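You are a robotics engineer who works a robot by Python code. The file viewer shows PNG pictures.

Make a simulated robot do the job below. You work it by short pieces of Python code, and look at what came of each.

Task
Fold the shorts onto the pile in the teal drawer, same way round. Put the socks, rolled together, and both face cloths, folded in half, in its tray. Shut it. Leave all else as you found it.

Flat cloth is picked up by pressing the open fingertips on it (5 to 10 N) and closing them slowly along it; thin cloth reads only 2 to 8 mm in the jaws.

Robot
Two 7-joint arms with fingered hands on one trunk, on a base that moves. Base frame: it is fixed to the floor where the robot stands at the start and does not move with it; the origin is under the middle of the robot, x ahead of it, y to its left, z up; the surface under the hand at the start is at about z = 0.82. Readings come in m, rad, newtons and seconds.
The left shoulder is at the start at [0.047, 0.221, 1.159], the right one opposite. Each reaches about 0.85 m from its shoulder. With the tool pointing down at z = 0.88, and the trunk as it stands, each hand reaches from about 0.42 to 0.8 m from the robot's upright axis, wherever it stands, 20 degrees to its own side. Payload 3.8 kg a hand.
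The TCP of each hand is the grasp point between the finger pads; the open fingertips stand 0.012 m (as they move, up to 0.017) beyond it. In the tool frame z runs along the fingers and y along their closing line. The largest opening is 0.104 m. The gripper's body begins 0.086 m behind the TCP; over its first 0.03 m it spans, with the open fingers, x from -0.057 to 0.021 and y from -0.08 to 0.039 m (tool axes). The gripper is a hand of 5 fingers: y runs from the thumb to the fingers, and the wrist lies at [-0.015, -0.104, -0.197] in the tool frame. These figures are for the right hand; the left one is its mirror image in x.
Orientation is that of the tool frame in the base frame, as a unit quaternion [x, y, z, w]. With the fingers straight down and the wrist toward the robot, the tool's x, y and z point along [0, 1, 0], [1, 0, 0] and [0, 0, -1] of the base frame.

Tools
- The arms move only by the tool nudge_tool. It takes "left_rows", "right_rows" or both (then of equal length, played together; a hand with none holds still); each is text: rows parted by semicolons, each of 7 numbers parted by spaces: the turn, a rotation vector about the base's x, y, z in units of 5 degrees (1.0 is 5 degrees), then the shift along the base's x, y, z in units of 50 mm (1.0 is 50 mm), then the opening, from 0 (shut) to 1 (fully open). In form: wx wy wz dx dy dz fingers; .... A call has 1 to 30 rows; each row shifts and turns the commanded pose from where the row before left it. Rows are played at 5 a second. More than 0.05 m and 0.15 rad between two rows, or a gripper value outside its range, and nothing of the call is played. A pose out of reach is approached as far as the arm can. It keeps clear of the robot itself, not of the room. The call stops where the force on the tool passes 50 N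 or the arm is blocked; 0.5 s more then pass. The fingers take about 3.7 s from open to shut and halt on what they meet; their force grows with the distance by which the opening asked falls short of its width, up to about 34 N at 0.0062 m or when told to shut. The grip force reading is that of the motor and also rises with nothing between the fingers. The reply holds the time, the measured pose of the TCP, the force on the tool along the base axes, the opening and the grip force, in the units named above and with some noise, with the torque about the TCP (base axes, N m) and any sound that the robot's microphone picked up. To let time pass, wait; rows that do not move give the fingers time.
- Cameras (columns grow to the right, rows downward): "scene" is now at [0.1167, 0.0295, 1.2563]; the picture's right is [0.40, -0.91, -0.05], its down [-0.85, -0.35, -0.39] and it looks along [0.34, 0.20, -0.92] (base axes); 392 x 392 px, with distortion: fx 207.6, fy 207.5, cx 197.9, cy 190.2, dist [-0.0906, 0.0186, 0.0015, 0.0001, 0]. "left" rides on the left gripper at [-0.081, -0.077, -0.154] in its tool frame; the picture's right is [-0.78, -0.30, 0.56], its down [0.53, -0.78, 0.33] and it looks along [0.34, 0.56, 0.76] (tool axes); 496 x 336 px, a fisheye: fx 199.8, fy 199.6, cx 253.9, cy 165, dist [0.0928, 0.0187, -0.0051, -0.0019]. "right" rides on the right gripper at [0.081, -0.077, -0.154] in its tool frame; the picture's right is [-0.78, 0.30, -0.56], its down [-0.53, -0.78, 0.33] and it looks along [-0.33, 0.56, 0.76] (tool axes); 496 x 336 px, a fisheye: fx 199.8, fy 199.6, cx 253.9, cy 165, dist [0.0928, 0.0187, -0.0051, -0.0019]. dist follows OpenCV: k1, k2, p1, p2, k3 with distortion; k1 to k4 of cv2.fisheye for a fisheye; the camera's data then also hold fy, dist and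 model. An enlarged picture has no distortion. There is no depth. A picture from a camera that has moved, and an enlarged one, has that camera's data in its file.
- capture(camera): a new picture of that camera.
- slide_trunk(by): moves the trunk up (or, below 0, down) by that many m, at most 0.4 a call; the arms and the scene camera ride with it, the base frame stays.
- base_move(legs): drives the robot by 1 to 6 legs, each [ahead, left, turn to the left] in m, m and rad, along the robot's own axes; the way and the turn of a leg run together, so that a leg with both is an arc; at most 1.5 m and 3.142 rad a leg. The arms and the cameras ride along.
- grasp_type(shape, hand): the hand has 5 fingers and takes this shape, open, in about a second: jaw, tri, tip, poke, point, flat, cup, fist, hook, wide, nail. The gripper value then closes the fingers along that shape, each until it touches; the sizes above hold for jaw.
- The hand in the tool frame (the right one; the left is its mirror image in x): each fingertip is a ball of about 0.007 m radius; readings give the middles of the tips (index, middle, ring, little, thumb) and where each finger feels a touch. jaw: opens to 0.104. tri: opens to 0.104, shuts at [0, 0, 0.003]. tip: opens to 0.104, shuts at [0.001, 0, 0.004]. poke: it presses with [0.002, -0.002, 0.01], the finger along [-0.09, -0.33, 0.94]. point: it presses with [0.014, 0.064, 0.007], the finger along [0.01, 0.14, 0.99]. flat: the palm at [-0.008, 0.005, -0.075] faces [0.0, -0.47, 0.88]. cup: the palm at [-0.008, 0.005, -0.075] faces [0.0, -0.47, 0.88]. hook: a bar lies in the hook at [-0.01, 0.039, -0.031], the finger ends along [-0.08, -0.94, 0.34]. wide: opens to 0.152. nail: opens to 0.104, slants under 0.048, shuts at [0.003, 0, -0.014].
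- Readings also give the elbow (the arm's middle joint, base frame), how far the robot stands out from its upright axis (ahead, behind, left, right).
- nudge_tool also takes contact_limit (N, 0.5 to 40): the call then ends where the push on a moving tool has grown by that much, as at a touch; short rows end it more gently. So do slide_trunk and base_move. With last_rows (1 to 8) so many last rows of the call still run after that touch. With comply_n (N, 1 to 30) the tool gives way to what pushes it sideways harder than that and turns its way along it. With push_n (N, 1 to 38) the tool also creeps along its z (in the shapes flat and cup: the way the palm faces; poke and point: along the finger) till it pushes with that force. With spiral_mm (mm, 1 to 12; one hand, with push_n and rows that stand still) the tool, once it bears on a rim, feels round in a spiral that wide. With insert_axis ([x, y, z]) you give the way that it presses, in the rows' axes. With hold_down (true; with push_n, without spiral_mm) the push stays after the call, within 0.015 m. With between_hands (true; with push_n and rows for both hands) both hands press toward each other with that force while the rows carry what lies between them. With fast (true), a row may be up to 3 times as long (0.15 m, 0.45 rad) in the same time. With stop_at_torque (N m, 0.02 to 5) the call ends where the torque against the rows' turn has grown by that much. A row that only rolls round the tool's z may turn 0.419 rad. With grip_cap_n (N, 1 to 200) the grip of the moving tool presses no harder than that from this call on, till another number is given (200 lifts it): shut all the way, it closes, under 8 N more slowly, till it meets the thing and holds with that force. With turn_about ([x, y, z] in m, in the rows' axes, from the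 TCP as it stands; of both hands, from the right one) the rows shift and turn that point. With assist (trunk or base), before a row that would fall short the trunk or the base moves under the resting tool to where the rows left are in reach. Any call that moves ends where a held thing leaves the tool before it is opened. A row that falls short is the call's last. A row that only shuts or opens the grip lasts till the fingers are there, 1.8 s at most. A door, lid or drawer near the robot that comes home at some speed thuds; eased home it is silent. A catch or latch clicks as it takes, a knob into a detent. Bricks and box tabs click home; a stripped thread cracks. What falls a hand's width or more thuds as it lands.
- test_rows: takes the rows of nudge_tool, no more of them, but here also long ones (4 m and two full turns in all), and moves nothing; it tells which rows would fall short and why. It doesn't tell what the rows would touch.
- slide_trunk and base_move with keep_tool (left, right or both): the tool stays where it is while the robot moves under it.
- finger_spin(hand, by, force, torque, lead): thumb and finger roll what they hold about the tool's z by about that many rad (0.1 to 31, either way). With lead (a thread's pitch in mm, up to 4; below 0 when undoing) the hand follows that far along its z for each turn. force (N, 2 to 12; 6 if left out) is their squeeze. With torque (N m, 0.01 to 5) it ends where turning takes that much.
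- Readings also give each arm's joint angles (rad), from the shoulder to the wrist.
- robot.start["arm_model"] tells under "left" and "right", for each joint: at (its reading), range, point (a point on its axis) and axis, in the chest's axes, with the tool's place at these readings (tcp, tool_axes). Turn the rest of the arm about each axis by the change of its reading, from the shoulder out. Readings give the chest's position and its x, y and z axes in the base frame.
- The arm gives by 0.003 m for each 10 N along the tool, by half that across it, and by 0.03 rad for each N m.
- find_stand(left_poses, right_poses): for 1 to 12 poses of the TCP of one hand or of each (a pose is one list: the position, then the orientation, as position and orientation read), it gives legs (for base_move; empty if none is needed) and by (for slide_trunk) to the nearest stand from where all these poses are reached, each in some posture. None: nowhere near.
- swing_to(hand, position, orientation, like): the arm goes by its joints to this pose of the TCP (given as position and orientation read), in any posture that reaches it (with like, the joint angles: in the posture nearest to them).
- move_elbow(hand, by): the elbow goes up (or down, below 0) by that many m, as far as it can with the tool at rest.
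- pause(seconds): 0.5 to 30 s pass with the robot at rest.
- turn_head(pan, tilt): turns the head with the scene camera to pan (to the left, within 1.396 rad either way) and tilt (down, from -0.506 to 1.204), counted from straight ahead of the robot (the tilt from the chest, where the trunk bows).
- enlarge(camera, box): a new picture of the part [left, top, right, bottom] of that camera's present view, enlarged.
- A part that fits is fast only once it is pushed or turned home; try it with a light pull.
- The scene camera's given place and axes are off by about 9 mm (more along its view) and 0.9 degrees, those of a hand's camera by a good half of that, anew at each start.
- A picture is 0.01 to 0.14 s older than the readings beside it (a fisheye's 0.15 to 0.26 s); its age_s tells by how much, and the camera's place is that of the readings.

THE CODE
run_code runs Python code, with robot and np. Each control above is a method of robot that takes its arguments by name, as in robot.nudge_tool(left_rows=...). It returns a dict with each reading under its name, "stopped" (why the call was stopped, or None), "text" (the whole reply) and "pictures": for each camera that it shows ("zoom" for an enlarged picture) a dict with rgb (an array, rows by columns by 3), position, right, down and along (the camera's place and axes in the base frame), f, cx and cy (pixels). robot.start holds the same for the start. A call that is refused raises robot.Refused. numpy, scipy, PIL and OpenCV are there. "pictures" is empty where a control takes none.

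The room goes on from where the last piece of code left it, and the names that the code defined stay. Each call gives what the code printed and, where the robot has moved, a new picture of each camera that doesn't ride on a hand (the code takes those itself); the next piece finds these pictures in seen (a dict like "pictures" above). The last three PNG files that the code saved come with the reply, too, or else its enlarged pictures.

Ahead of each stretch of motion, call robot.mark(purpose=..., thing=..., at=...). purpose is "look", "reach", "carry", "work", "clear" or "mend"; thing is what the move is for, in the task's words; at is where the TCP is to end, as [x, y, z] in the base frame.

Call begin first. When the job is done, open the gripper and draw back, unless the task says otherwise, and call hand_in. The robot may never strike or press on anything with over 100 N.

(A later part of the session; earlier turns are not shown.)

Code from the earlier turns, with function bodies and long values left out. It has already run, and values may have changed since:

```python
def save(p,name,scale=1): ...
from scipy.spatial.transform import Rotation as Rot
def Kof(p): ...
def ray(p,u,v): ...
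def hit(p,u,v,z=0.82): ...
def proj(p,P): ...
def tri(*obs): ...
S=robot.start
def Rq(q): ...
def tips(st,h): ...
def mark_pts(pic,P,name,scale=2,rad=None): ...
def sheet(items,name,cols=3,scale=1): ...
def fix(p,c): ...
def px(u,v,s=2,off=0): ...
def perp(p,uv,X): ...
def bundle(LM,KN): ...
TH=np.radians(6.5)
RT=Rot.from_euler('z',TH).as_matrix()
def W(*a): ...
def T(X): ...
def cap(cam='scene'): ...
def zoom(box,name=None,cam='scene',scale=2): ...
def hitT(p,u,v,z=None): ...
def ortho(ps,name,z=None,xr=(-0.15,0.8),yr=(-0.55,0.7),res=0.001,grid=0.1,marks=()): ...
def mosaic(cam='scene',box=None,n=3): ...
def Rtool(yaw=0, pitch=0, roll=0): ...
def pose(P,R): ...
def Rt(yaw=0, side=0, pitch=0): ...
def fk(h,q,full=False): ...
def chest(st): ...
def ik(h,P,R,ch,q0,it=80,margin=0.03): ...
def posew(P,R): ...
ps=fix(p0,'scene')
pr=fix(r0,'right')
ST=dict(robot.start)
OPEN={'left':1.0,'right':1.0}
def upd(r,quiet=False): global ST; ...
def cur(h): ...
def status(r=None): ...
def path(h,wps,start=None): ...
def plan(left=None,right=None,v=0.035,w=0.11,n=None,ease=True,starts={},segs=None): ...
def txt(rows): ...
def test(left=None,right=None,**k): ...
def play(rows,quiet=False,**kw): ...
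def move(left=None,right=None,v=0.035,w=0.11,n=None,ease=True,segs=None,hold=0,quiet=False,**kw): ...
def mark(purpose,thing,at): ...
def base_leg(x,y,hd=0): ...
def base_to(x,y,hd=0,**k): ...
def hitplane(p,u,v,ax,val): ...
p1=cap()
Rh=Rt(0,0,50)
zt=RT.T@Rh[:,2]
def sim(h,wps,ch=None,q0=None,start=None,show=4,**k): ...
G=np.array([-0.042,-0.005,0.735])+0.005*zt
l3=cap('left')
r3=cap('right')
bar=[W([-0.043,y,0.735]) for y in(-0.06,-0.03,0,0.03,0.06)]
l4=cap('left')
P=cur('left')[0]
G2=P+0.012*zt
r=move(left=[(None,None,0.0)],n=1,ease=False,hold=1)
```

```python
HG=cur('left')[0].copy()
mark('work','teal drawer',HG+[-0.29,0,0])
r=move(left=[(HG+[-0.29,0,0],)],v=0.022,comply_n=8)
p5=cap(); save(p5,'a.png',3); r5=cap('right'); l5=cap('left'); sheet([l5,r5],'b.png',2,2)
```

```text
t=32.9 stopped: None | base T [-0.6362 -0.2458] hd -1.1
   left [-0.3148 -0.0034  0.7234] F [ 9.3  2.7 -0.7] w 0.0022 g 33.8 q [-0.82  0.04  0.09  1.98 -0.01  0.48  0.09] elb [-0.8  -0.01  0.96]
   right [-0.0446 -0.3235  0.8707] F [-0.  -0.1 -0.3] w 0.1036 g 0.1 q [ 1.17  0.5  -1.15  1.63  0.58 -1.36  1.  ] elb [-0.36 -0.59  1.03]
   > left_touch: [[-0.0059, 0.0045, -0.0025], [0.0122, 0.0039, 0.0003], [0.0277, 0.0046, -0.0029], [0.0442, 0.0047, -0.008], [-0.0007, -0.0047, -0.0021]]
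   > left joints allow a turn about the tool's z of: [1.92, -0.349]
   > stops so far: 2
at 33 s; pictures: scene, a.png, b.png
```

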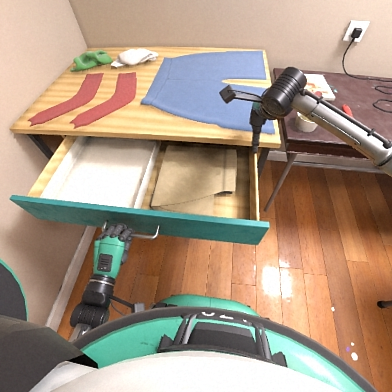

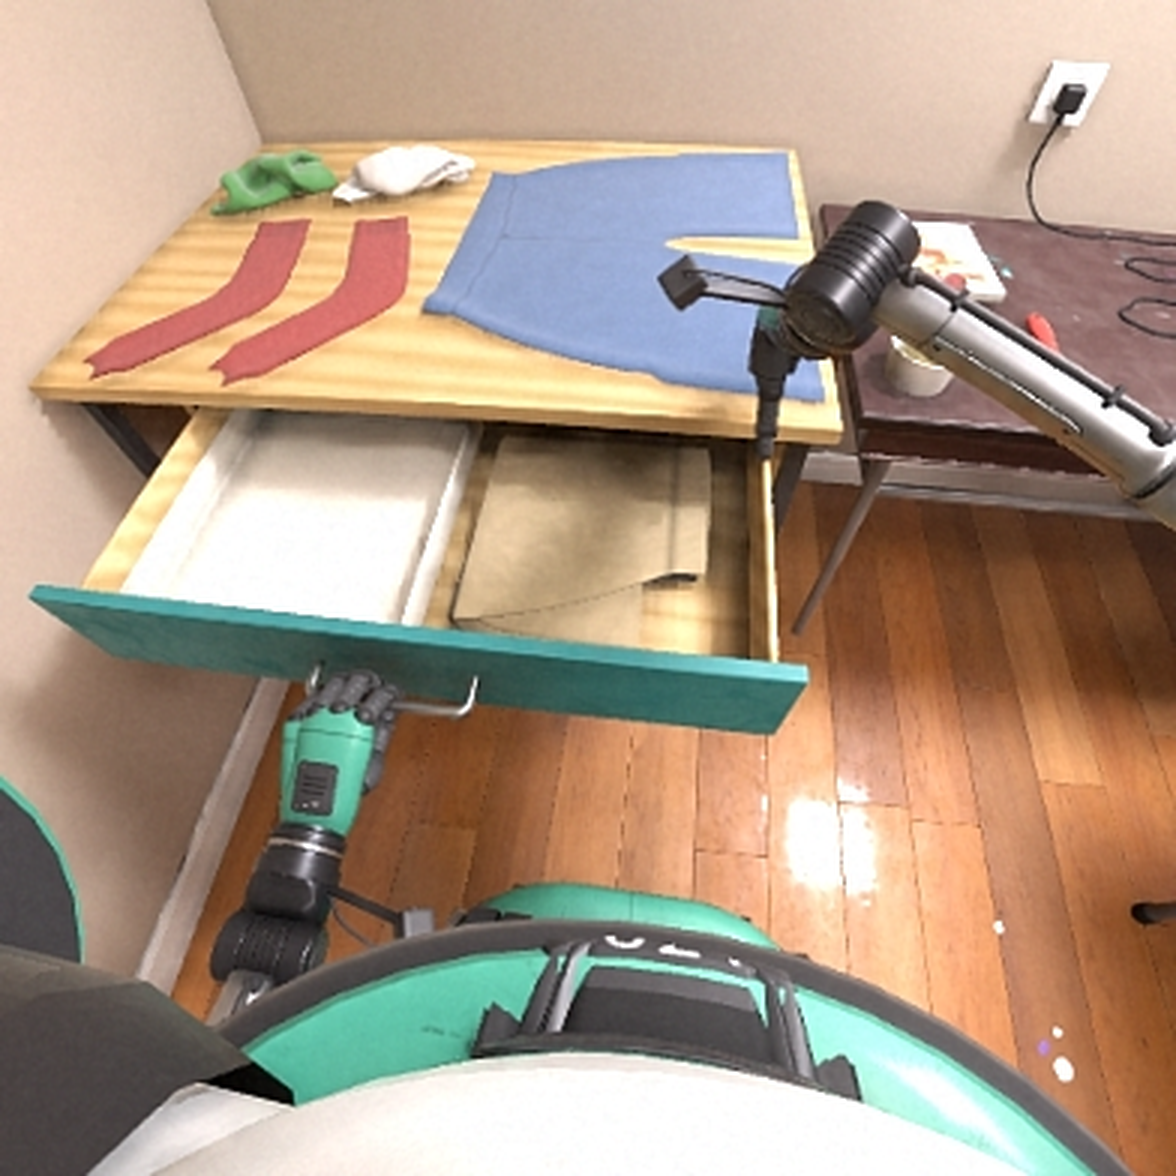

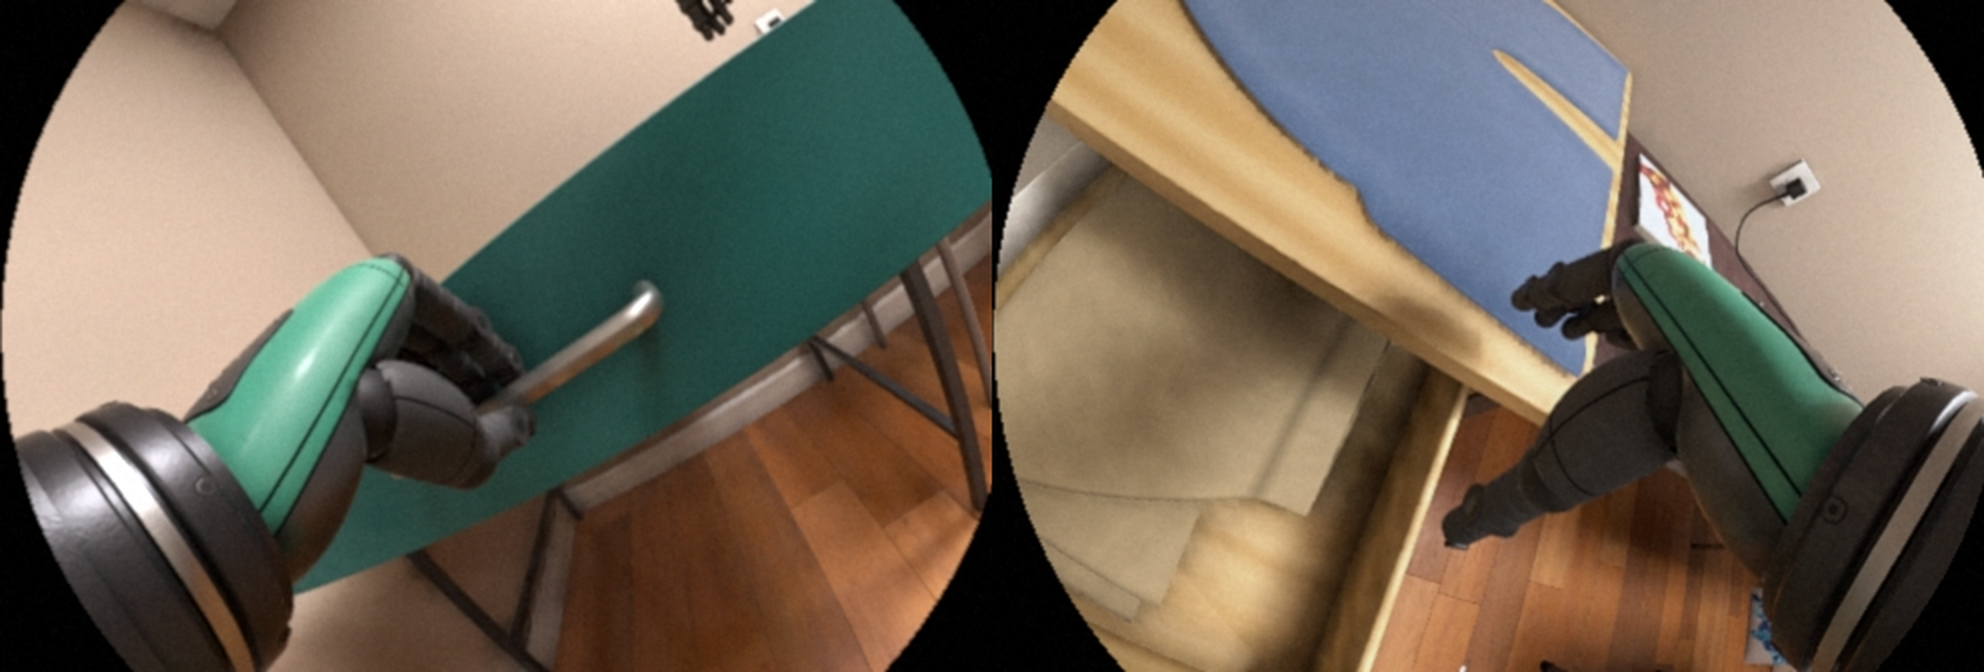

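```python
zp=zoom([140,125,260,245],'z1.png',scale=3)
zr=zoom([0,60,260,336],'z2.png',cam='right')
M5=mosaic(box=(0,30,300,260),n=4)
ortho(M5,'o.png',z=0.69,xr=(-0.4,0.25),yr=(-0.45,0.45),res=0.0008)
```

```text
at 33 s; pictures: z1.png, z2.png, o.png
```

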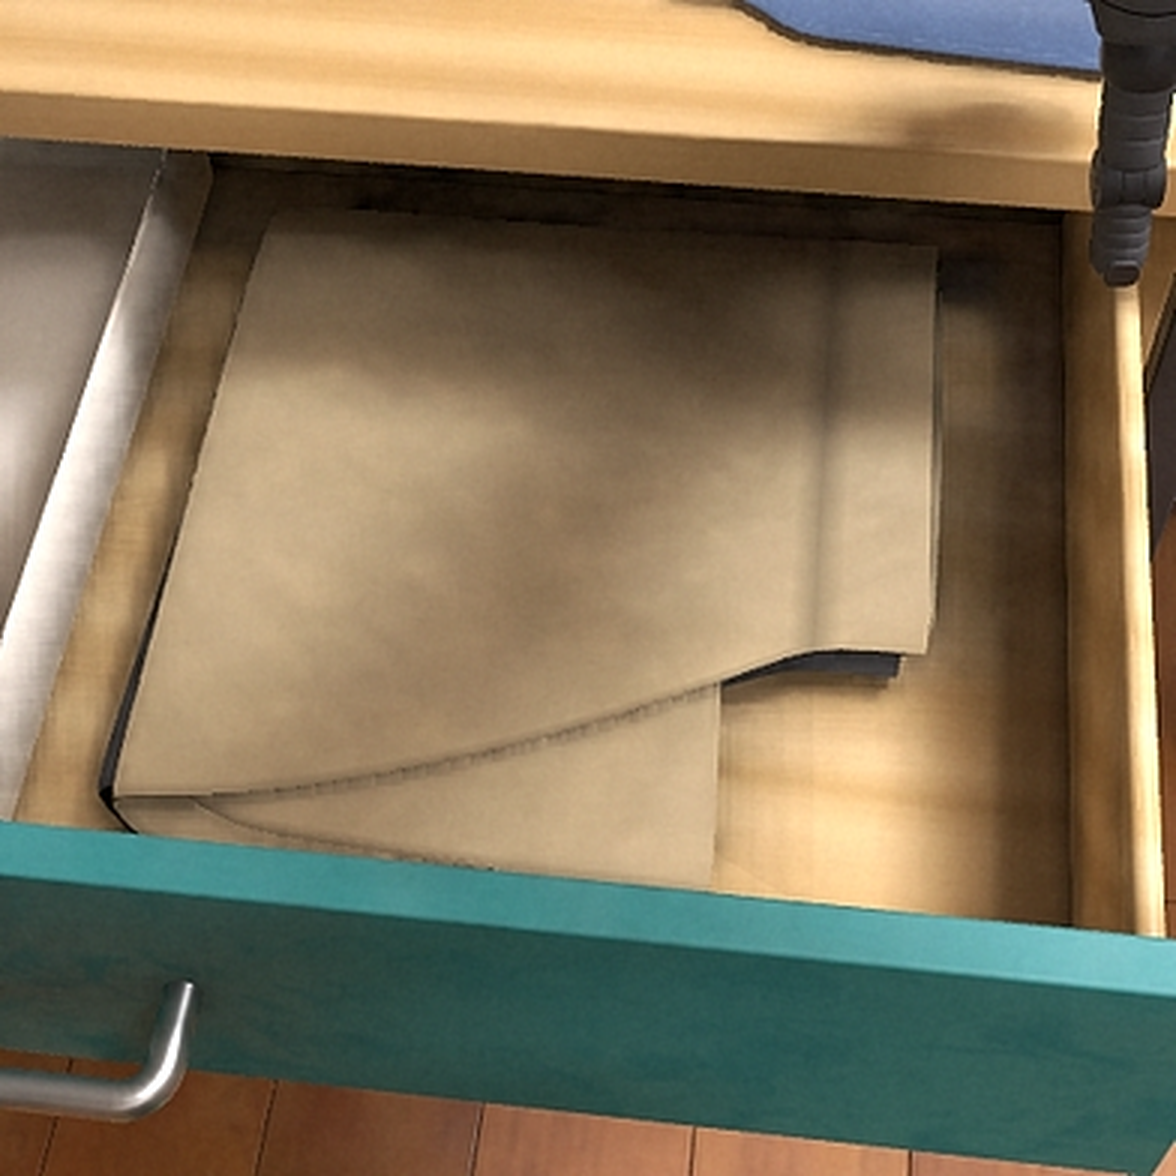

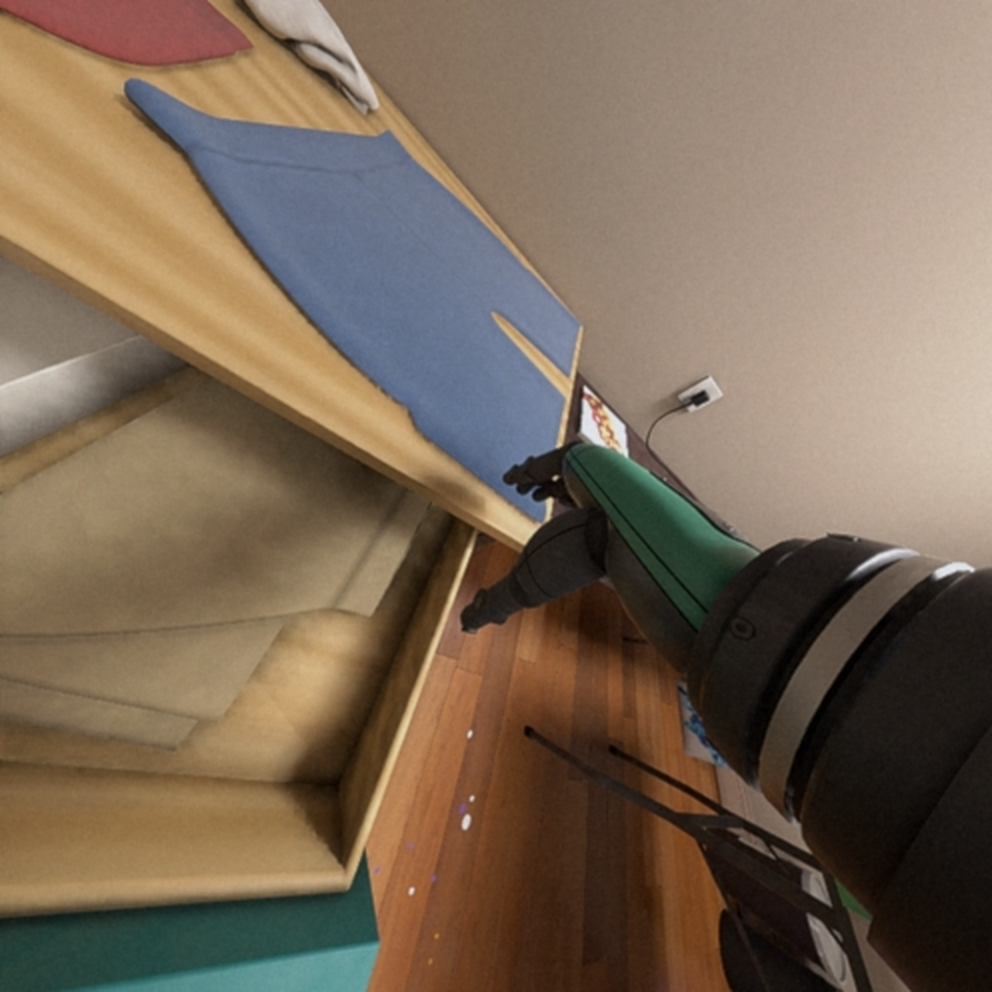

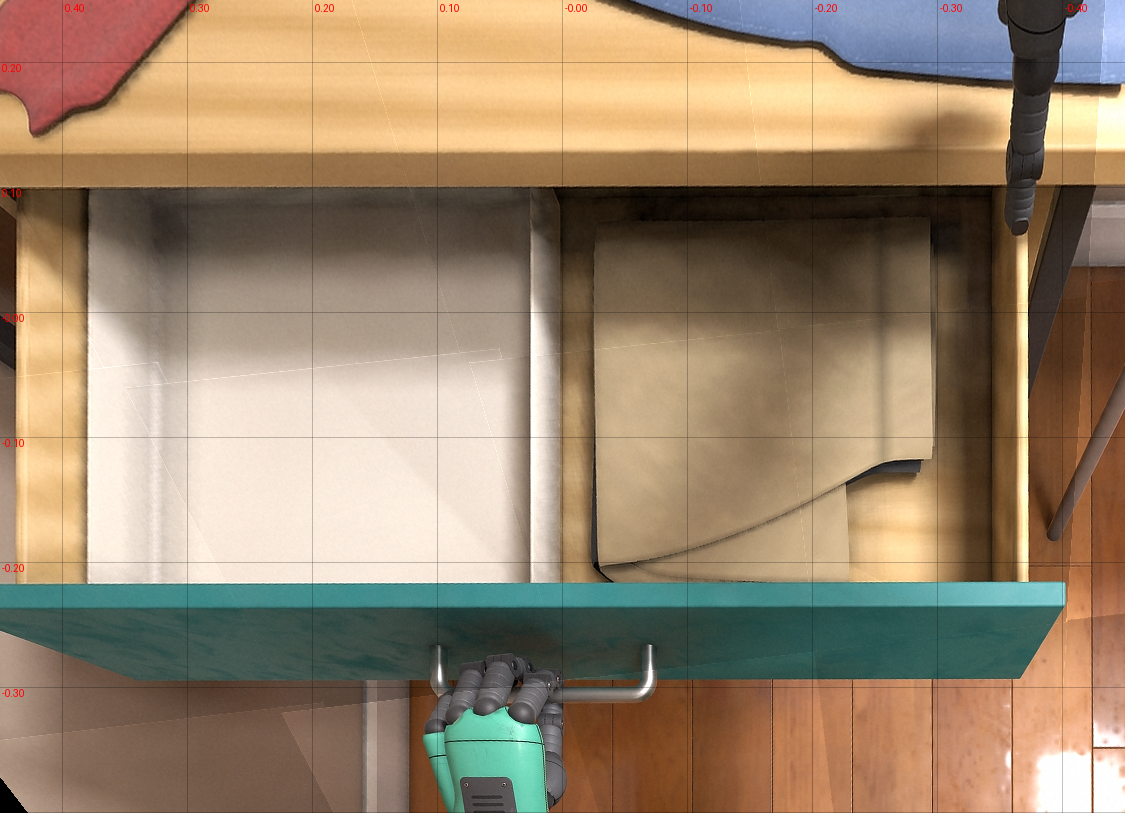

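```python
print('waist near',[ (T(X),e) for X,e in [tri((zp,*px(925,654,3)),(zr,*px(368,616,2)))]])
print('band near',[ (T(X),e) for X,e in [tri((zp,*px(812,649,3)),(zr,*px(330,608,2)))]])
print('hem meet',[ (T(X),e) for X,e in [tri((zp,*px(720,684,3)),(zr,*px(284,617,2)))]])
print('drawer inner corner floor', [hitplane(zr,*px(338,785,2),1,y) for y in(-0.335,-0.345)], 'top',[hitplane(zr,*px(349,888,2),1,y) for y in(-0.35,-0.36)])
print('front top', hitplane(p5,*px(808,680,3),0,-0.287),hitplane(p5,*px(31,596,3),0,-0.287),'bottom',hitplane(p5,*px(776,732,3),0,-0.287),hitplane(p5,*px(108,656,3),0,-0.287))
for z in (0.68,0.7,0.71,0.72): print(z,[hitT(zp,*px(*a,3),z)[:2] for a in((272,211),(937,247),(925,654),(115,797))],'hem',hitT(zr,*px(174,749,2),z)[:2])
for z in (0.72,0.73,0.74,0.75): print('tray rim',z,hitT(zp,*px(163,160,3),z),hitT(zp,*px(2,640,3),z),hitT(zr,*px(140,337,2),z),hitT(zr,*px(2,386,2),z))
for z in (0.67,0.68,0.69): print('tray foot',z,hitT(zp,*px(212,175,3),z),hitT(zp,*px(17,815,3),z),hitT(zr,*px(187,366,2),z),hitT(zr,*px(2,460,2),z))
print('table edge',hitplane(zp,*px(500,115,3),0,-0.007),hitplane(zp,*px(500,172,3),0,-0.007))
zt_=zoom([10,110,170,270],'z1.png',scale=3)
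```

```text
waist near [(array([-0.1244, -0.2913,  0.7009]), [0.0023, 0.0023])]
band near [(array([-0.1289, -0.2532,  0.7049]), [0.0023, 0.0023])]
hem meet [(array([-0.147 , -0.2236,  0.7069]), [0.0025, 0.0025])]
drawer inner corner floor [array([-0.2461, -0.335 ,  0.7069]), array([-0.2601, -0.345 ,  0.6725])] top [array([-0.2613, -0.35  ,  0.773 ]), array([-0.2748, -0.36  ,  0.7497])]
front top [-0.287  -0.3662  0.8113] [-0.287   0.3491  0.8076] bottom [-0.287  -0.3682  0.6871] [-0.287   0.3667  0.6718]
0.68 [array([ 0.0791, -0.0223]), array([ 0.0862, -0.2948]), array([-0.1103, -0.2958]), array([-0.1979, -0.0264])] hem [-0.2468 -0.2114]
0.7 [array([ 0.0595, -0.0295]), array([ 0.0663, -0.2928]), array([-0.1235, -0.2937]), array([-0.2082, -0.0335])] hem [-0.2392 -0.2134]
0.71 [array([ 0.0496, -0.0331]), array([ 0.0564, -0.2918]), array([-0.1301, -0.2927]), array([-0.2133, -0.037 ])] hem [-0.2354 -0.2143]
0.72 [array([ 0.0398, -0.0367]), array([ 0.0464, -0.2908]), array([-0.1367, -0.2916]), array([-0.2184, -0.0405])] hem [-0.2316 -0.2153]
tray rim 0.72 [0.063  0.0121 0.72  ] [-0.1646  0.012   0.72  ] [0.02   0.0191 0.72  ] [-0.0674  0.0202  0.72  ]
tray rim 0.73 [0.0528 0.0076 0.73  ] [-0.1707  0.0075  0.73  ] [0.0154 0.0103 0.73  ] [-0.0691  0.0113  0.73  ]
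tray rim 0.74 [0.0425 0.0031 0.74  ] [-0.1768  0.003   0.74  ] [0.0107 0.0015 0.74  ] [-0.0709  0.0024  0.74  ]
tray rim 0.75 [ 0.0323 -0.0013  0.75  ] [-0.1829 -0.0015  0.75  ] [ 0.0061 -0.0073  0.75  ] [-0.0726 -0.0064  0.75  ]
tray foot 0.67 [0.1074 0.0114 0.67  ] [-0.2034  0.009   0.67  ] [0.0412 0.0204 0.67  ] [-0.1086  0.0166  0.67  ]
tray foot 0.68 [0.0973 0.0073 0.68  ] [-0.2084  0.0049  0.68  ] [0.0366 0.0128 0.68  ] [-0.1089  0.0092  0.68  ]
tray foot 0.69 [0.0872 0.0032 0.69  ] [-0.2133  0.0009  0.69  ] [0.032  0.0052 0.69  ] [-0.1092  0.0017  0.69  ]
table edge [-0.007  -0.1379  0.819 ] [-0.007  -0.1365  0.7938]
at 33 s; pictures: z1.png
```

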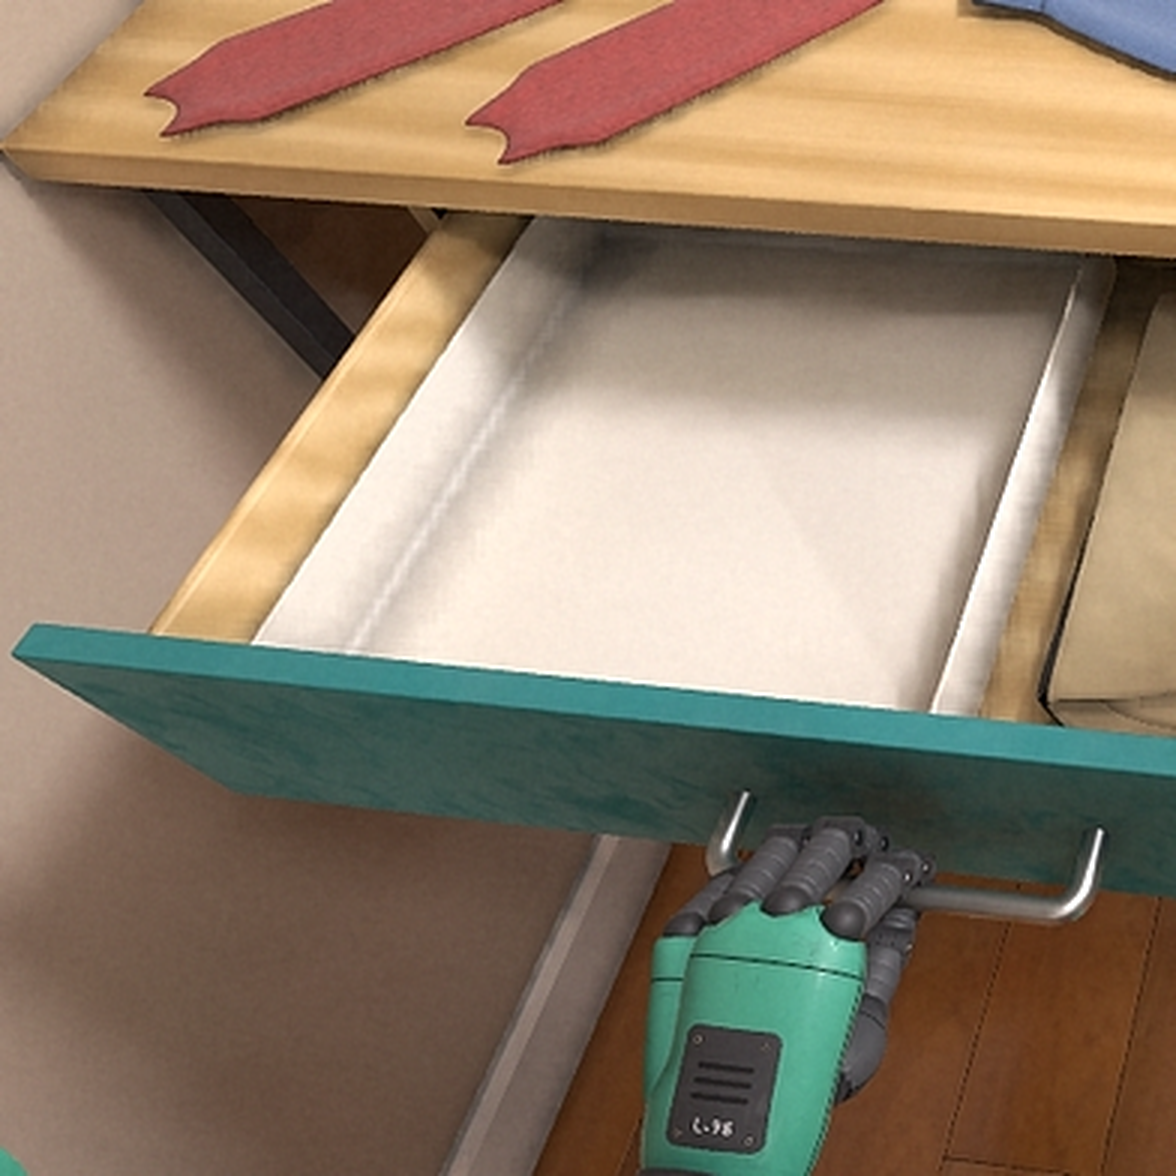

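```python
mark('work','teal drawer',HG)
r=move(left=[(HG+[-0.03,0,0],),(HG+[-0.001,0,0],)],segs=[10,3.5],comply_n=8)
print(r['text'].split('right_position')[0])
def one(h,P,R):
    P0,R0=cur(h); d=(np.array(P)-P0)@RT.T/0.05; w=np.degrees(Rot.from_matrix(R@R0.T).as_rotvec())/5
    return robot.test_rows(**{h+'_rows':txt([list(w)+list(d)+[1]])})['text'].split('\n')[0]
b=T(list(ST['robot x, y, heading'][:2])+[0])
for x in np.arange(0.72,0.92,0.02): print(round(x,2),one('right',[b[0]+x,b[1]-0.24,0.825],Rt(0)))
```

```text
t=36.3 stopped: None | base T [-0.6362 -0.2458] hd -1.1
   left [-0.0365 -0.0062  0.7174] F [-10.1  -0.1  -6.3] w 0.0006 g 33.8 q [ 0.07  0.09  0.02  1.41 -0.01  0.16  0.09] elb [-0.57  0.    0.87]
   right [-0.0453 -0.3235  0.8713] F [-0.1  0.  -0.2] w 0.1036 g 0.1 q [ 1.17  0.51 -1.15  1.63  0.58 -1.36  1.  ] elb [-0.36 -0.59  1.03]
   > left_touch: [-, -, -, [0.0435, 0.0012, -0.0167], [0.0002, -0.0097, -0.0185]]
   > left joints allow a turn about the tool's z of: [5.236, -0.349]
   > stops so far: 2
time_s: 36.3
left_position: [0.2938, 0.1622, 0.7174]
left_orientation: [0.606, 0.676, 0.316, 0.275]
left_wrist_force: [-10.0, -1.2, -6.3]
left_ft_torque: [0.11, -0.36, -0.14]
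left_grip_width: 0.0006
left_gripper_force: 33.8
left_shape: jaw
left_fingertips: [[-0.0052, -0.0002, 0.0019], [0.01, -0.0005, -0.0006], [0.0271, -0.0041, -0.0009], [0.0424, 0.0035, -0.0117], [0.0008, -0.0064, 0.0018]]
left_touch: [-, -, -, [0.0435, 0.0012, -0.0167], [0.0002, -0.0097, -0.0185]]
left_joint angles: [0.072, 0.091, 0.021, 1.407, -0.009, 0.161, 0.089]
left_elbow: [-0.2361, 0.109, 0.8659]

0.72 every row is in reach
0.74 every row is in reach
0.76 right hand would fall short: row 1 (row 1: the arm is stretched; short by 0.004 m and 0.0 rad; the last pose is in reach with the trunk moved by -0.1 m; with assist the robot looks for a place from which the rows are in reach)
0.78 right hand would fall short: row 1 (row 1: the arm is stretched; short by 0.029 m and 0.0 rad; the last pose is in reach with the trunk moved by -0.15 m; with assist the robot looks for a place from which the rows are in reach)
0.8 right hand would fall short: row 1 (row 1: the arm is stretched; short by 0.052 m and 0.0 rad; the last pose is in reach with the trunk moved by -0.2 m; with assist the robot looks for a place from which the rows are in reach)
0.82 right hand would fall short: row 1 (row 1: the arm is stretched; short by 0.074 m and 0.0 rad; the last pose is in reach with the trunk moved by -0.15 m; with assist the robot looks for a place from which the rows are in reach)
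0.84 right hand would fall short: row 1 (row 1: the arm is stretched; short by 0.097 m and 0.0 rad; the last pose is in reach with the trunk moved by -0.2 m; with assist the robot looks for a place from which the rows are in reach)
0.86 right hand would fall short: row 1 (row 1: the arm is stretched; short by 0.118 m and 0.0 rad; no clear posture reaches the last pose from here; it does with the base 0.1 m ahead and 0.0 to the left and the trunk moved by -0.15; with assist the robot looks for a place from which the rows are in reach)
0.88 right hand would fall short: row 1 (row 1: the arm is stretched; short by 0.139 m and 0.0 rad; no clear posture reaches the last pose from here; it does with the base 0.1 m ahead and 0.0 to the left and the trunk moved by -0.15; with assist the robot looks for a place from which the rows are in reach)
0.9 right hand would fall short: row 1 (row 1: the arm is stretched; short by 0.16 m and 0.0 rad; no clear posture reaches the last pose from here; it does with the base 0.2 m ahead and 0.0 to the left; with assist the robot looks for a place from which the rows are in reach)
0.92 right hand would fall short: row 1 (row 1: the arm is stretched; short by 0.18 m and 0.0 rad; no clear posture reaches the last pose from here; it does with the base 0.2 m ahead and 0.0 to the left and the trunk moved by -0.15; with assist the robot looks for a place from which the rows are in reach)
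at 36 s; pictures: scene
```

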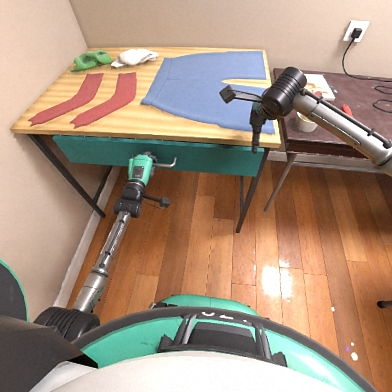

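```python
P=cur('left')[0]
r=move(left=[(P+[0.026,0,0],)],n=5,ease=False,contact_limit=14)
print(r['text'].split('right_position')[0])
l6=cap('left'); p6=zoom([40,110,280,200]); sheet([l6,p6],'a.png',2,2)
```

```text
t=37.8 stopped: None | base T [-0.6363 -0.2457] hd -1.1
   left [-0.0134 -0.0062  0.717 ] F [-16.   -0.2  -5.5] w 0.0008 g 34.0 q [ 0.16  0.09  0.01  1.31 -0.01  0.17  0.09] elb [-0.54  0.    0.87]
   right [-0.046  -0.3233  0.8716] F [-0.  -0.4 -0.3] w 0.1036 g 0.0 q [ 1.17  0.51 -1.15  1.63  0.58 -1.36  1.  ] elb [-0.36 -0.59  1.03]
   > left_touch: [-, -, -, [0.0428, 0.0007, -0.0161], [0.0003, -0.011, -0.0199]]
   > left joints allow a turn about the tool's z of: [5.236, -0.349]
   > heard: thud
   > stops so far: 2
time_s: 37.8
left_position: [0.3168, 0.1648, 0.717]
left_orientation: [0.606, 0.676, 0.316, 0.275]
left_wrist_force: [-15.9, -2.0, -5.5]
left_ft_torque: [0.11, -0.42, -0.06]
left_grip_width: 0.0008
left_gripper_force: 34.0
left_shape: jaw
left_fingertips: [[-0.0052, -0.0002, 0.0019], [0.01, -0.0005, -0.0006], [0.0255, -0.005, -0.0023], [0.0424, 0.0035, -0.0117], [0.0008, -0.0064, 0.0018]]
left_touch: [-, -, -, [0.0428, 0.0007, -0.0161], [0.0003, -0.011, -0.0199]]
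left_joint angles: [0.159, 0.091, 0.014, 1.311, -0.009, 0.169, 0.087]
left_elbow: [-0.211, 0.1111, 0.8679]
at 38 s; pictures: scene, a.png
```

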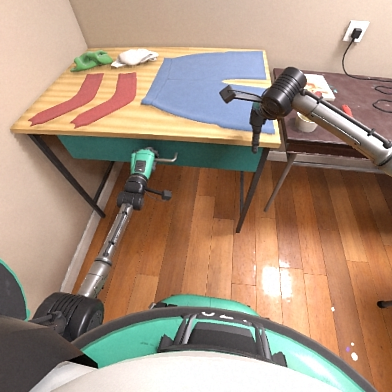

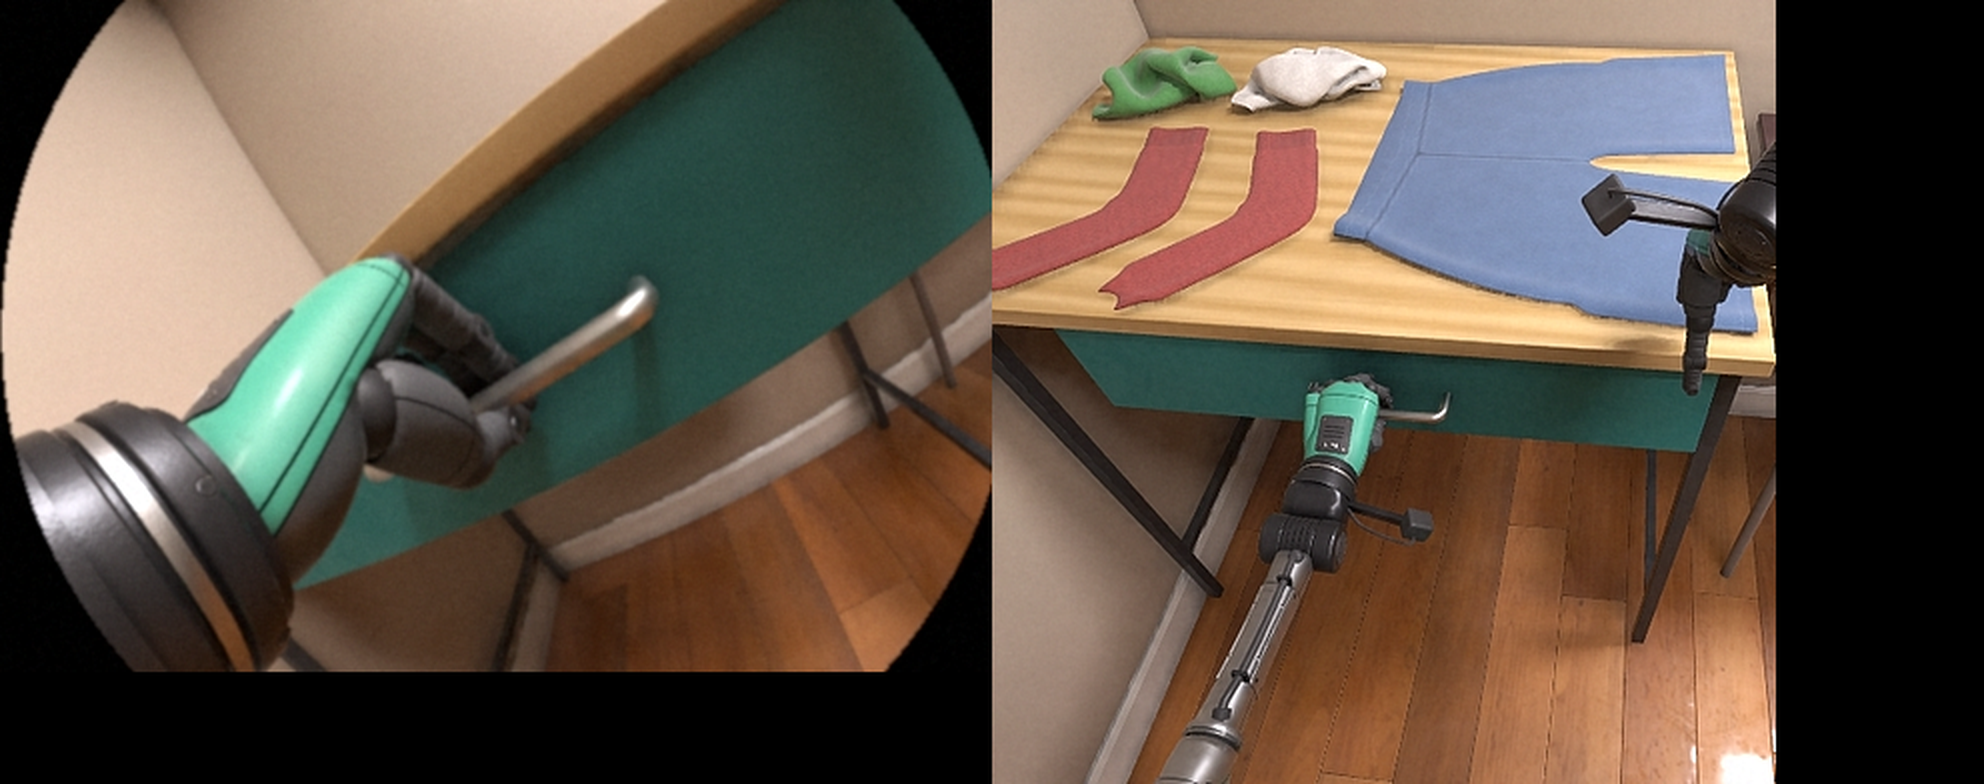

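```python
X,e=tri((p1,*px(1121,63,3)),(p5,*px(1054,61,3)),(pr,*px(803,254,2))); print('outlet',T(X),e)
X,e=tri((p1,*px(1090,126,3)),(p5,*px(1028,122,3)),(pr,*px(826,284,2))); print('outlet',T(X),e)
P=cur('left')[0]; Rl=cur('left')[1]
wl=[(P-0.004*zt,None,0.09),(P-0.016*zt,None,0.2),(P-0.03*zt,None,0.28),(P-0.075*zt,None,0.36),([-0.085,-0.06,0.86],Rt(-8,0,22),0.45),([-0.02,-0.13,0.92],Rt(-15),0.5)]
Pr,Rr=cur('right')
wr=[(Pr,),(Pr,),(Pr,),(Pr+[0,0,0.005],None,0.95),([-0.035,-0.43,0.915],Rt(-11),0.7),([-0.02,-0.55,0.92],Rt(-15),0.5)]
segs=[2,2,1.5,2,4.5,4.5]
test(left=wl,right=wr,segs=segs)
```

```text
outlet [ 0.732  -0.799   0.9299] [0.028, 0.0246, 0.0524]
outlet [ 0.5803 -0.7249  0.9176] [0.0036, 0.0029, 0.0012]
18 rows: every row is in reach
left fingertips at the last pose, as now bent (base frame): [[0.331, 0.037, 0.927], [0.332, 0.052, 0.929], [0.33, 0.068, 0.931], [0.342, 0.084, 0.941], [0.326, 0.044, 0.928]]
right fingertips at the last pose, as now bent (base frame): [[0.431, -0.379, 0.917], [0.429, -0.396, 0.916], [0.427, -0.413, 0.92], [0.422, -0.428, 0.939], [0.314, -0.368, 0.918]]
at 38 s; pictures: scene
```

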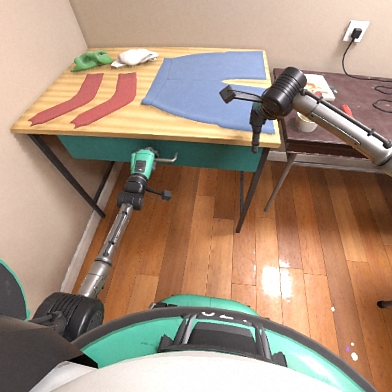

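```python
CH=[(0.0,chest(ST),list(ST['robot x, y, heading']))]
mark('clear','teal drawer handle',[-0.02,-0.13,0.92])
r=move(left=wl,right=wr,segs=segs)
if not r['stopped']:
    mark('reach','shorts',[0.5,0.045,0.83])
    r=upd(robot.slide_trunk(by=-0.2,keep_tool='both'))
    print(ST['chest position'],ST['chest axes'],ST['stands out'],ST['trunk travel left (down, up)'])
p7=cap(); l7=cap('left'); r7=cap('right'); sheet([l7,r7],'a.png',2,2)
```

```text
t=42.9 stopped: None | base T [-0.6362 -0.2458] hd -1.1
   left [-0.0132 -0.1292  0.9293] F [0.1 0.6 0.6] w 0.0501 g 0.0 q [ 0.84  0.22 -0.35  1.6   0.37 -1.54  0.16] elb [-0.37  0.02  0.96]
   right [-0.0189 -0.5509  0.9194] F [ 0.   0.1 -0.2] w 0.0493 g 0.0 q [ 1.15  0.9  -0.94  1.6   0.78 -1.3   0.83] elb [-0.41 -0.68  1.07]
   > left joints allow a turn about the tool's z of: [1.571, -2.094]
   > right joints allow a turn about the tool's z of: [1.92, -1.745]
   > stops so far: 2
t=46.5 stopped: None | base T [-0.6363 -0.2457] hd -1.1
   left [-0.013  -0.1298  0.9298] F [-0.3  0.3 -0.3] w 0.0501 g 0.0 q [ 1.71  0.4  -0.48  1.77  0.82 -2.01  0.48] elb [-0.23  0.07  0.86]
   right [-0.02   -0.5504  0.9208] F [ 0.1 -0.1 -0.2] w 0.0521 g 0.1 q [ 1.8   0.91 -0.67  1.79  1.   -1.89  0.75] elb [-0.32 -0.69  0.9 ]
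   > stops so far: 2
[-0.1751, -0.1346, 0.9368] [[0.8942, 0.083, -0.4399], [-0.0924, 0.9957, 0.0], [0.438, 0.0406, 0.898]] [0.69, 0.37, 0.4, 0.52] [-0.036, 0.421]
at 47 s; pictures: scene, a.png
```

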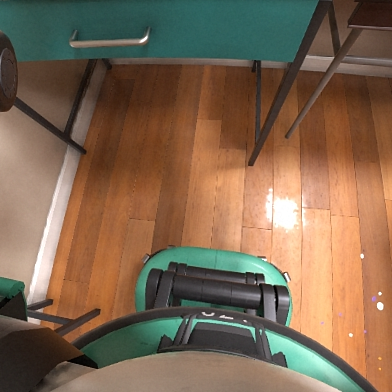

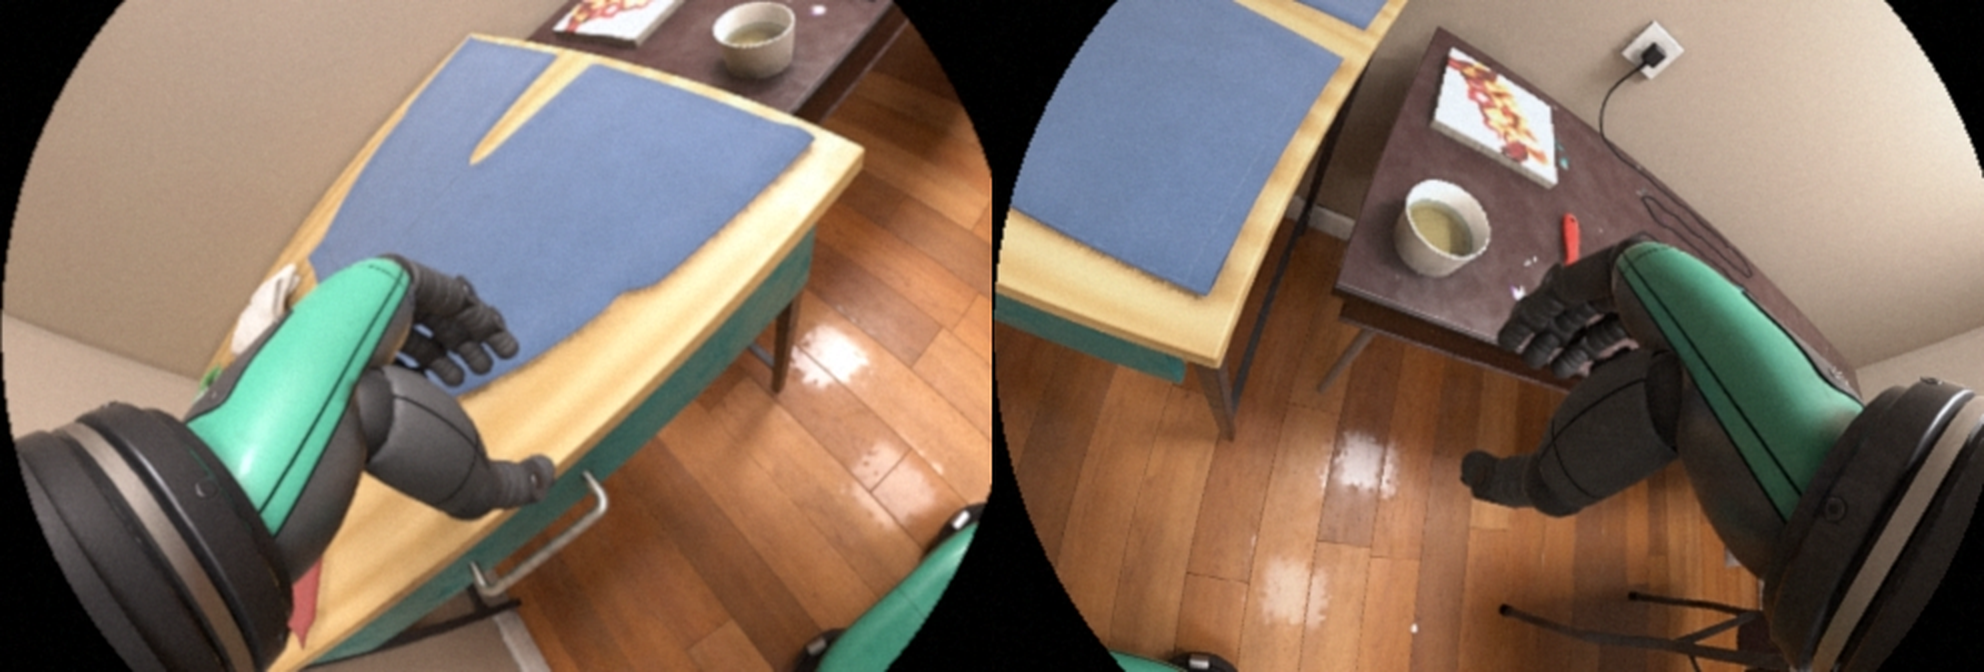

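```python
def chest_rel(st=None):
    st=st or ST; b=st['robot x, y, heading']; Rb=Rot.from_euler('z',b[2]).as_matrix(); cp,cR=chest(st)
    return Rb.T@(cp-[b[0],b[1],0]),Rb.T@cR
CR_low=chest_rel(); CR_hi=chest_rel(S); print(CR_low,CR_hi)
def chest_at(x,y,hd,cr):
    Rb=Rot.from_euler('z',TH+np.radians(hd)).as_matrix(); return W([x,y,0])+Rb@cr[0],Rb@cr[1]
def baseT():
    b=ST['robot x, y, heading']; return np.append(T([b[0],b[1],0])[:2],np.degrees(b[2]-TH))
def carry_pose(P,R,b_from,b_to):
    Rd=Rot.from_euler('z',b_to[2]-b_from[2],degrees=True).as_matrix()
    return Rd@(np.array(P)-[b_from[0],b_from[1],0])+[b_to[0],b_to[1],0],Rd@R
for z in (0.1,0.2,0.3): print(z,[ (hitT(p7,u,v,z)[:2]-baseT()[:2]) for u,v in((135,290),(145,256),(170,247),(210,247),(255,253),(288,275),(293,300))])
X,e=tri((p1,*px(1121,63,3)),(p5,*px(1054,61,3)),(r7,*px(1654,21,2,992))); print('outlet',T(X),e)
X,e=tri((p1,*px(1090,126,3)),(p5,*px(1028,122,3)),(r7,*px(1622,50,2,992))); print('outlet',T(X),e)
X,e=tri((p5,*px(821,204,3)),(r7,*px(1438,28,2,992))); print('side table corner',T(X),e)
X,e=tri((p5,*px(796,149,3)),(l7,*px(470,35,2)),(ps,*px(1077,96,3))); print('table corner',T(X),e)
X,e=tri((p5,*px(789,154,3)),(l7,*px(474,39,2))); print('hem corner',T(X),e)
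B1=(-0.255,-0.16,14)
for h,P in(('left',[0.47,0.045,0.90]),('right',[0.575,-0.365,0.90])):
    Pq,Rq_=carry_pose(P,Rt(0),B1,baseT()); print(h,Pq)
    q,_=sim(h,[(Pq,Rq_)],show=3)
    G_=[0.505,0.045,0.83] if h=='left' else [0.622,-0.365,0.828]
    sim(h,[(G_,Rt(0))],ch=chest_at(*B1,CR_low),q0=q,start=(np.array(P),Rt(0)),show=10)
```

```text
(array([ 0.1003, -0.0003,  0.9368]), array([[ 0.898 ,  0.0015,  0.4399],
       [-0.0013,  1.    , -0.0007],
       [-0.4399,  0.    ,  0.898 ]])) (array([ 0.0075, -0.0011,  1.1634]), array([[ 0.9917,  0.001 ,  0.1285],
       [-0.001 ,  1.    , -0.    ],
       [-0.1285, -0.0001,  0.9917]]))
0.1 [array([0.0303, 0.3129]), array([0.1721, 0.2921]), array([0.2223, 0.1895]), array([0.2414, 0.0207]), array([ 0.2366, -0.1667]), array([ 0.1628, -0.3044]), array([ 0.0693, -0.3274])]
0.2 [array([0.055 , 0.2789]), array([0.181 , 0.2605]), array([0.2256, 0.1693]), array([0.2426, 0.0192]), array([ 0.2383, -0.1473]), array([ 0.1728, -0.2697]), array([ 0.0896, -0.2901])]
0.3 [array([0.0796, 0.245 ]), array([0.1899, 0.2289]), array([0.2289, 0.1491]), array([0.2438, 0.0178]), array([ 0.2401, -0.1279]), array([ 0.1827, -0.2349]), array([ 0.11  , -0.2528])]
outlet [ 0.7153 -0.7857  0.9595] [0.0048, 0.0007, 0.0053]
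outlet [ 0.6422 -0.7532  0.8966] [0.0023, 0.003, 0.005]
side table corner [ 0.6405 -0.4731  0.741 ] [0.005, 0.005]
table corner [ 0.6894 -0.4171  0.8149] [0.0011, 0.0019, 0.0011]
hem corner [ 0.6377 -0.4011  0.8245] [0.0016, 0.0016]
left [ 0.1171 -0.2369  0.9   ]
0 [-0.013  -0.1298  0.9298] e 0.000 [ 1.74  0.44 -0.53  1.77  0.87 -1.98  0.52] elb [-0.23  0.08  0.87]
3 [ 0.0441 -0.1767  0.9167] e 0.000 [ 1.81  0.31 -0.64  1.5   0.78 -1.83  0.47] elb [-0.21  0.04  0.88]
6 [ 0.1079 -0.2294  0.9021] e 0.000 [ 1.93  0.11 -0.72  1.09  0.71 -1.64  0.39] elb [-0.2  -0.02  0.91]
7 [ 0.1171 -0.2369  0.9   ] e 0.000 [ 1.95  0.08 -0.73  1.02  0.7  -1.6   0.37] elb [-0.2  -0.03  0.92]
0 [0.47  0.045 0.9  ] e 0.000 [ 1.95  0.08 -0.73  1.02  0.7  -1.6   0.37] elb [0.11 0.16 0.92]
4 [0.505 0.045 0.83 ] e 0.000 [ 1.88  0.03 -0.77  0.87  0.67 -1.42  0.33] elb [0.11 0.15 0.9 ]
right [ 0.1115 -0.6601  0.9   ]
0 [-0.02   -0.5504  0.9208] e 0.000 [ 1.8   0.91 -0.67  1.79  1.   -1.89  0.75] elb [-0.32 -0.69  0.9 ]
3 [ 0.0377 -0.5985  0.9117] e 0.000 [ 1.84  0.87 -0.71  1.52  0.93 -1.75  0.57] elb [-0.3  -0.68  0.9 ]
6 [ 0.1023 -0.6524  0.9015] e 0.000 [ 1.94  0.74 -0.76  1.1   0.86 -1.58  0.34] elb [-0.28 -0.66  0.92]
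7 [ 0.1115 -0.6601  0.9   ] e 0.000 [ 1.96  0.72 -0.77  1.02  0.85 -1.55  0.3 ] elb [-0.27 -0.65  0.93]
0 [ 0.575 -0.365  0.9  ] e 0.000 [ 1.96  0.72 -0.77  1.02  0.85 -1.55  0.3 ] elb [ 0.2  -0.46  0.93]
4 [ 0.622 -0.365  0.828] e 0.000 [ 1.92  0.61 -0.8   0.76  0.82 -1.34  0.22] elb [ 0.21 -0.43  0.91]
at 47 s; pictures: none, as the robot has not moved
```

```python
B1=(-0.255,-0.135,14)
mark('reach','shorts',[0.505,0.045,0.83])
upd(robot.move_elbow(hand='left',by=0.11),True); upd(robot.move_elbow(hand='right',by=0.08))
PL,RL=carry_pose([0.46,0.045,0.90],Rt(0),B1,baseT()); PR,RR=carry_pose([0.56,-0.365,0.90],Rt(0),B1,baseT())
r=move(left=[(PL,RL,0.5)],right=[(PR,RR,0.45)])
upd(robot.turn_head(pan=-0.3,tilt=0.25),True)
print(ST['chest position'],chest_rel()[0],ST['stands out'])
p8=cap(); save(p8,'a.png',2)
```

```text
t=49.6 stopped: None | base T [-0.6362 -0.2458] hd -1.1
   left [-0.0126 -0.1303  0.9283] F [-0.2  0.3 -0.4] w 0.0501 g 0.1 q [ 2.18  0.78 -1.16  1.77  1.35 -1.57  0.71] elb [-0.27  0.15  0.97]
   right [-0.0193 -0.5507  0.9193] F [-0.1  0.1 -0.3] w 0.0521 g 0.1 q [ 2.36  1.09 -1.4   1.79  1.31 -1.6   0.88] elb [-0.36 -0.72  0.98]
   > stops so far: 2
t=51.5 stopped: None | base T [-0.6362 -0.2458] hd -1.1
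   left [ 0.1009 -0.258   0.8998] F [-0.2  0.3 -0.3] w 0.0501 g 0.1 q [ 2.2   0.22 -1.26  1.08  1.18 -1.42  0.59] elb [-0.21  0.    0.97]
   right [ 0.0904 -0.6802  0.9   ] F [-0.   0.5  0.1] w 0.0465 g 0.1 q [ 2.3   0.93 -1.43  1.11  1.3  -1.37  0.41] elb [-0.32 -0.69  0.97]
   > left joints allow a turn about the tool's z of: [1.047, -1.047]
   > right joints allow a turn about the tool's z of: [1.222, -0.873]
   > stops so far: 2
[-0.174, -0.1347, 0.9346] [ 0.1013 -0.0005  0.9346] [0.8, 0.37, 0.35, 0.5]
at 53 s; pictures: scene, a.png
```

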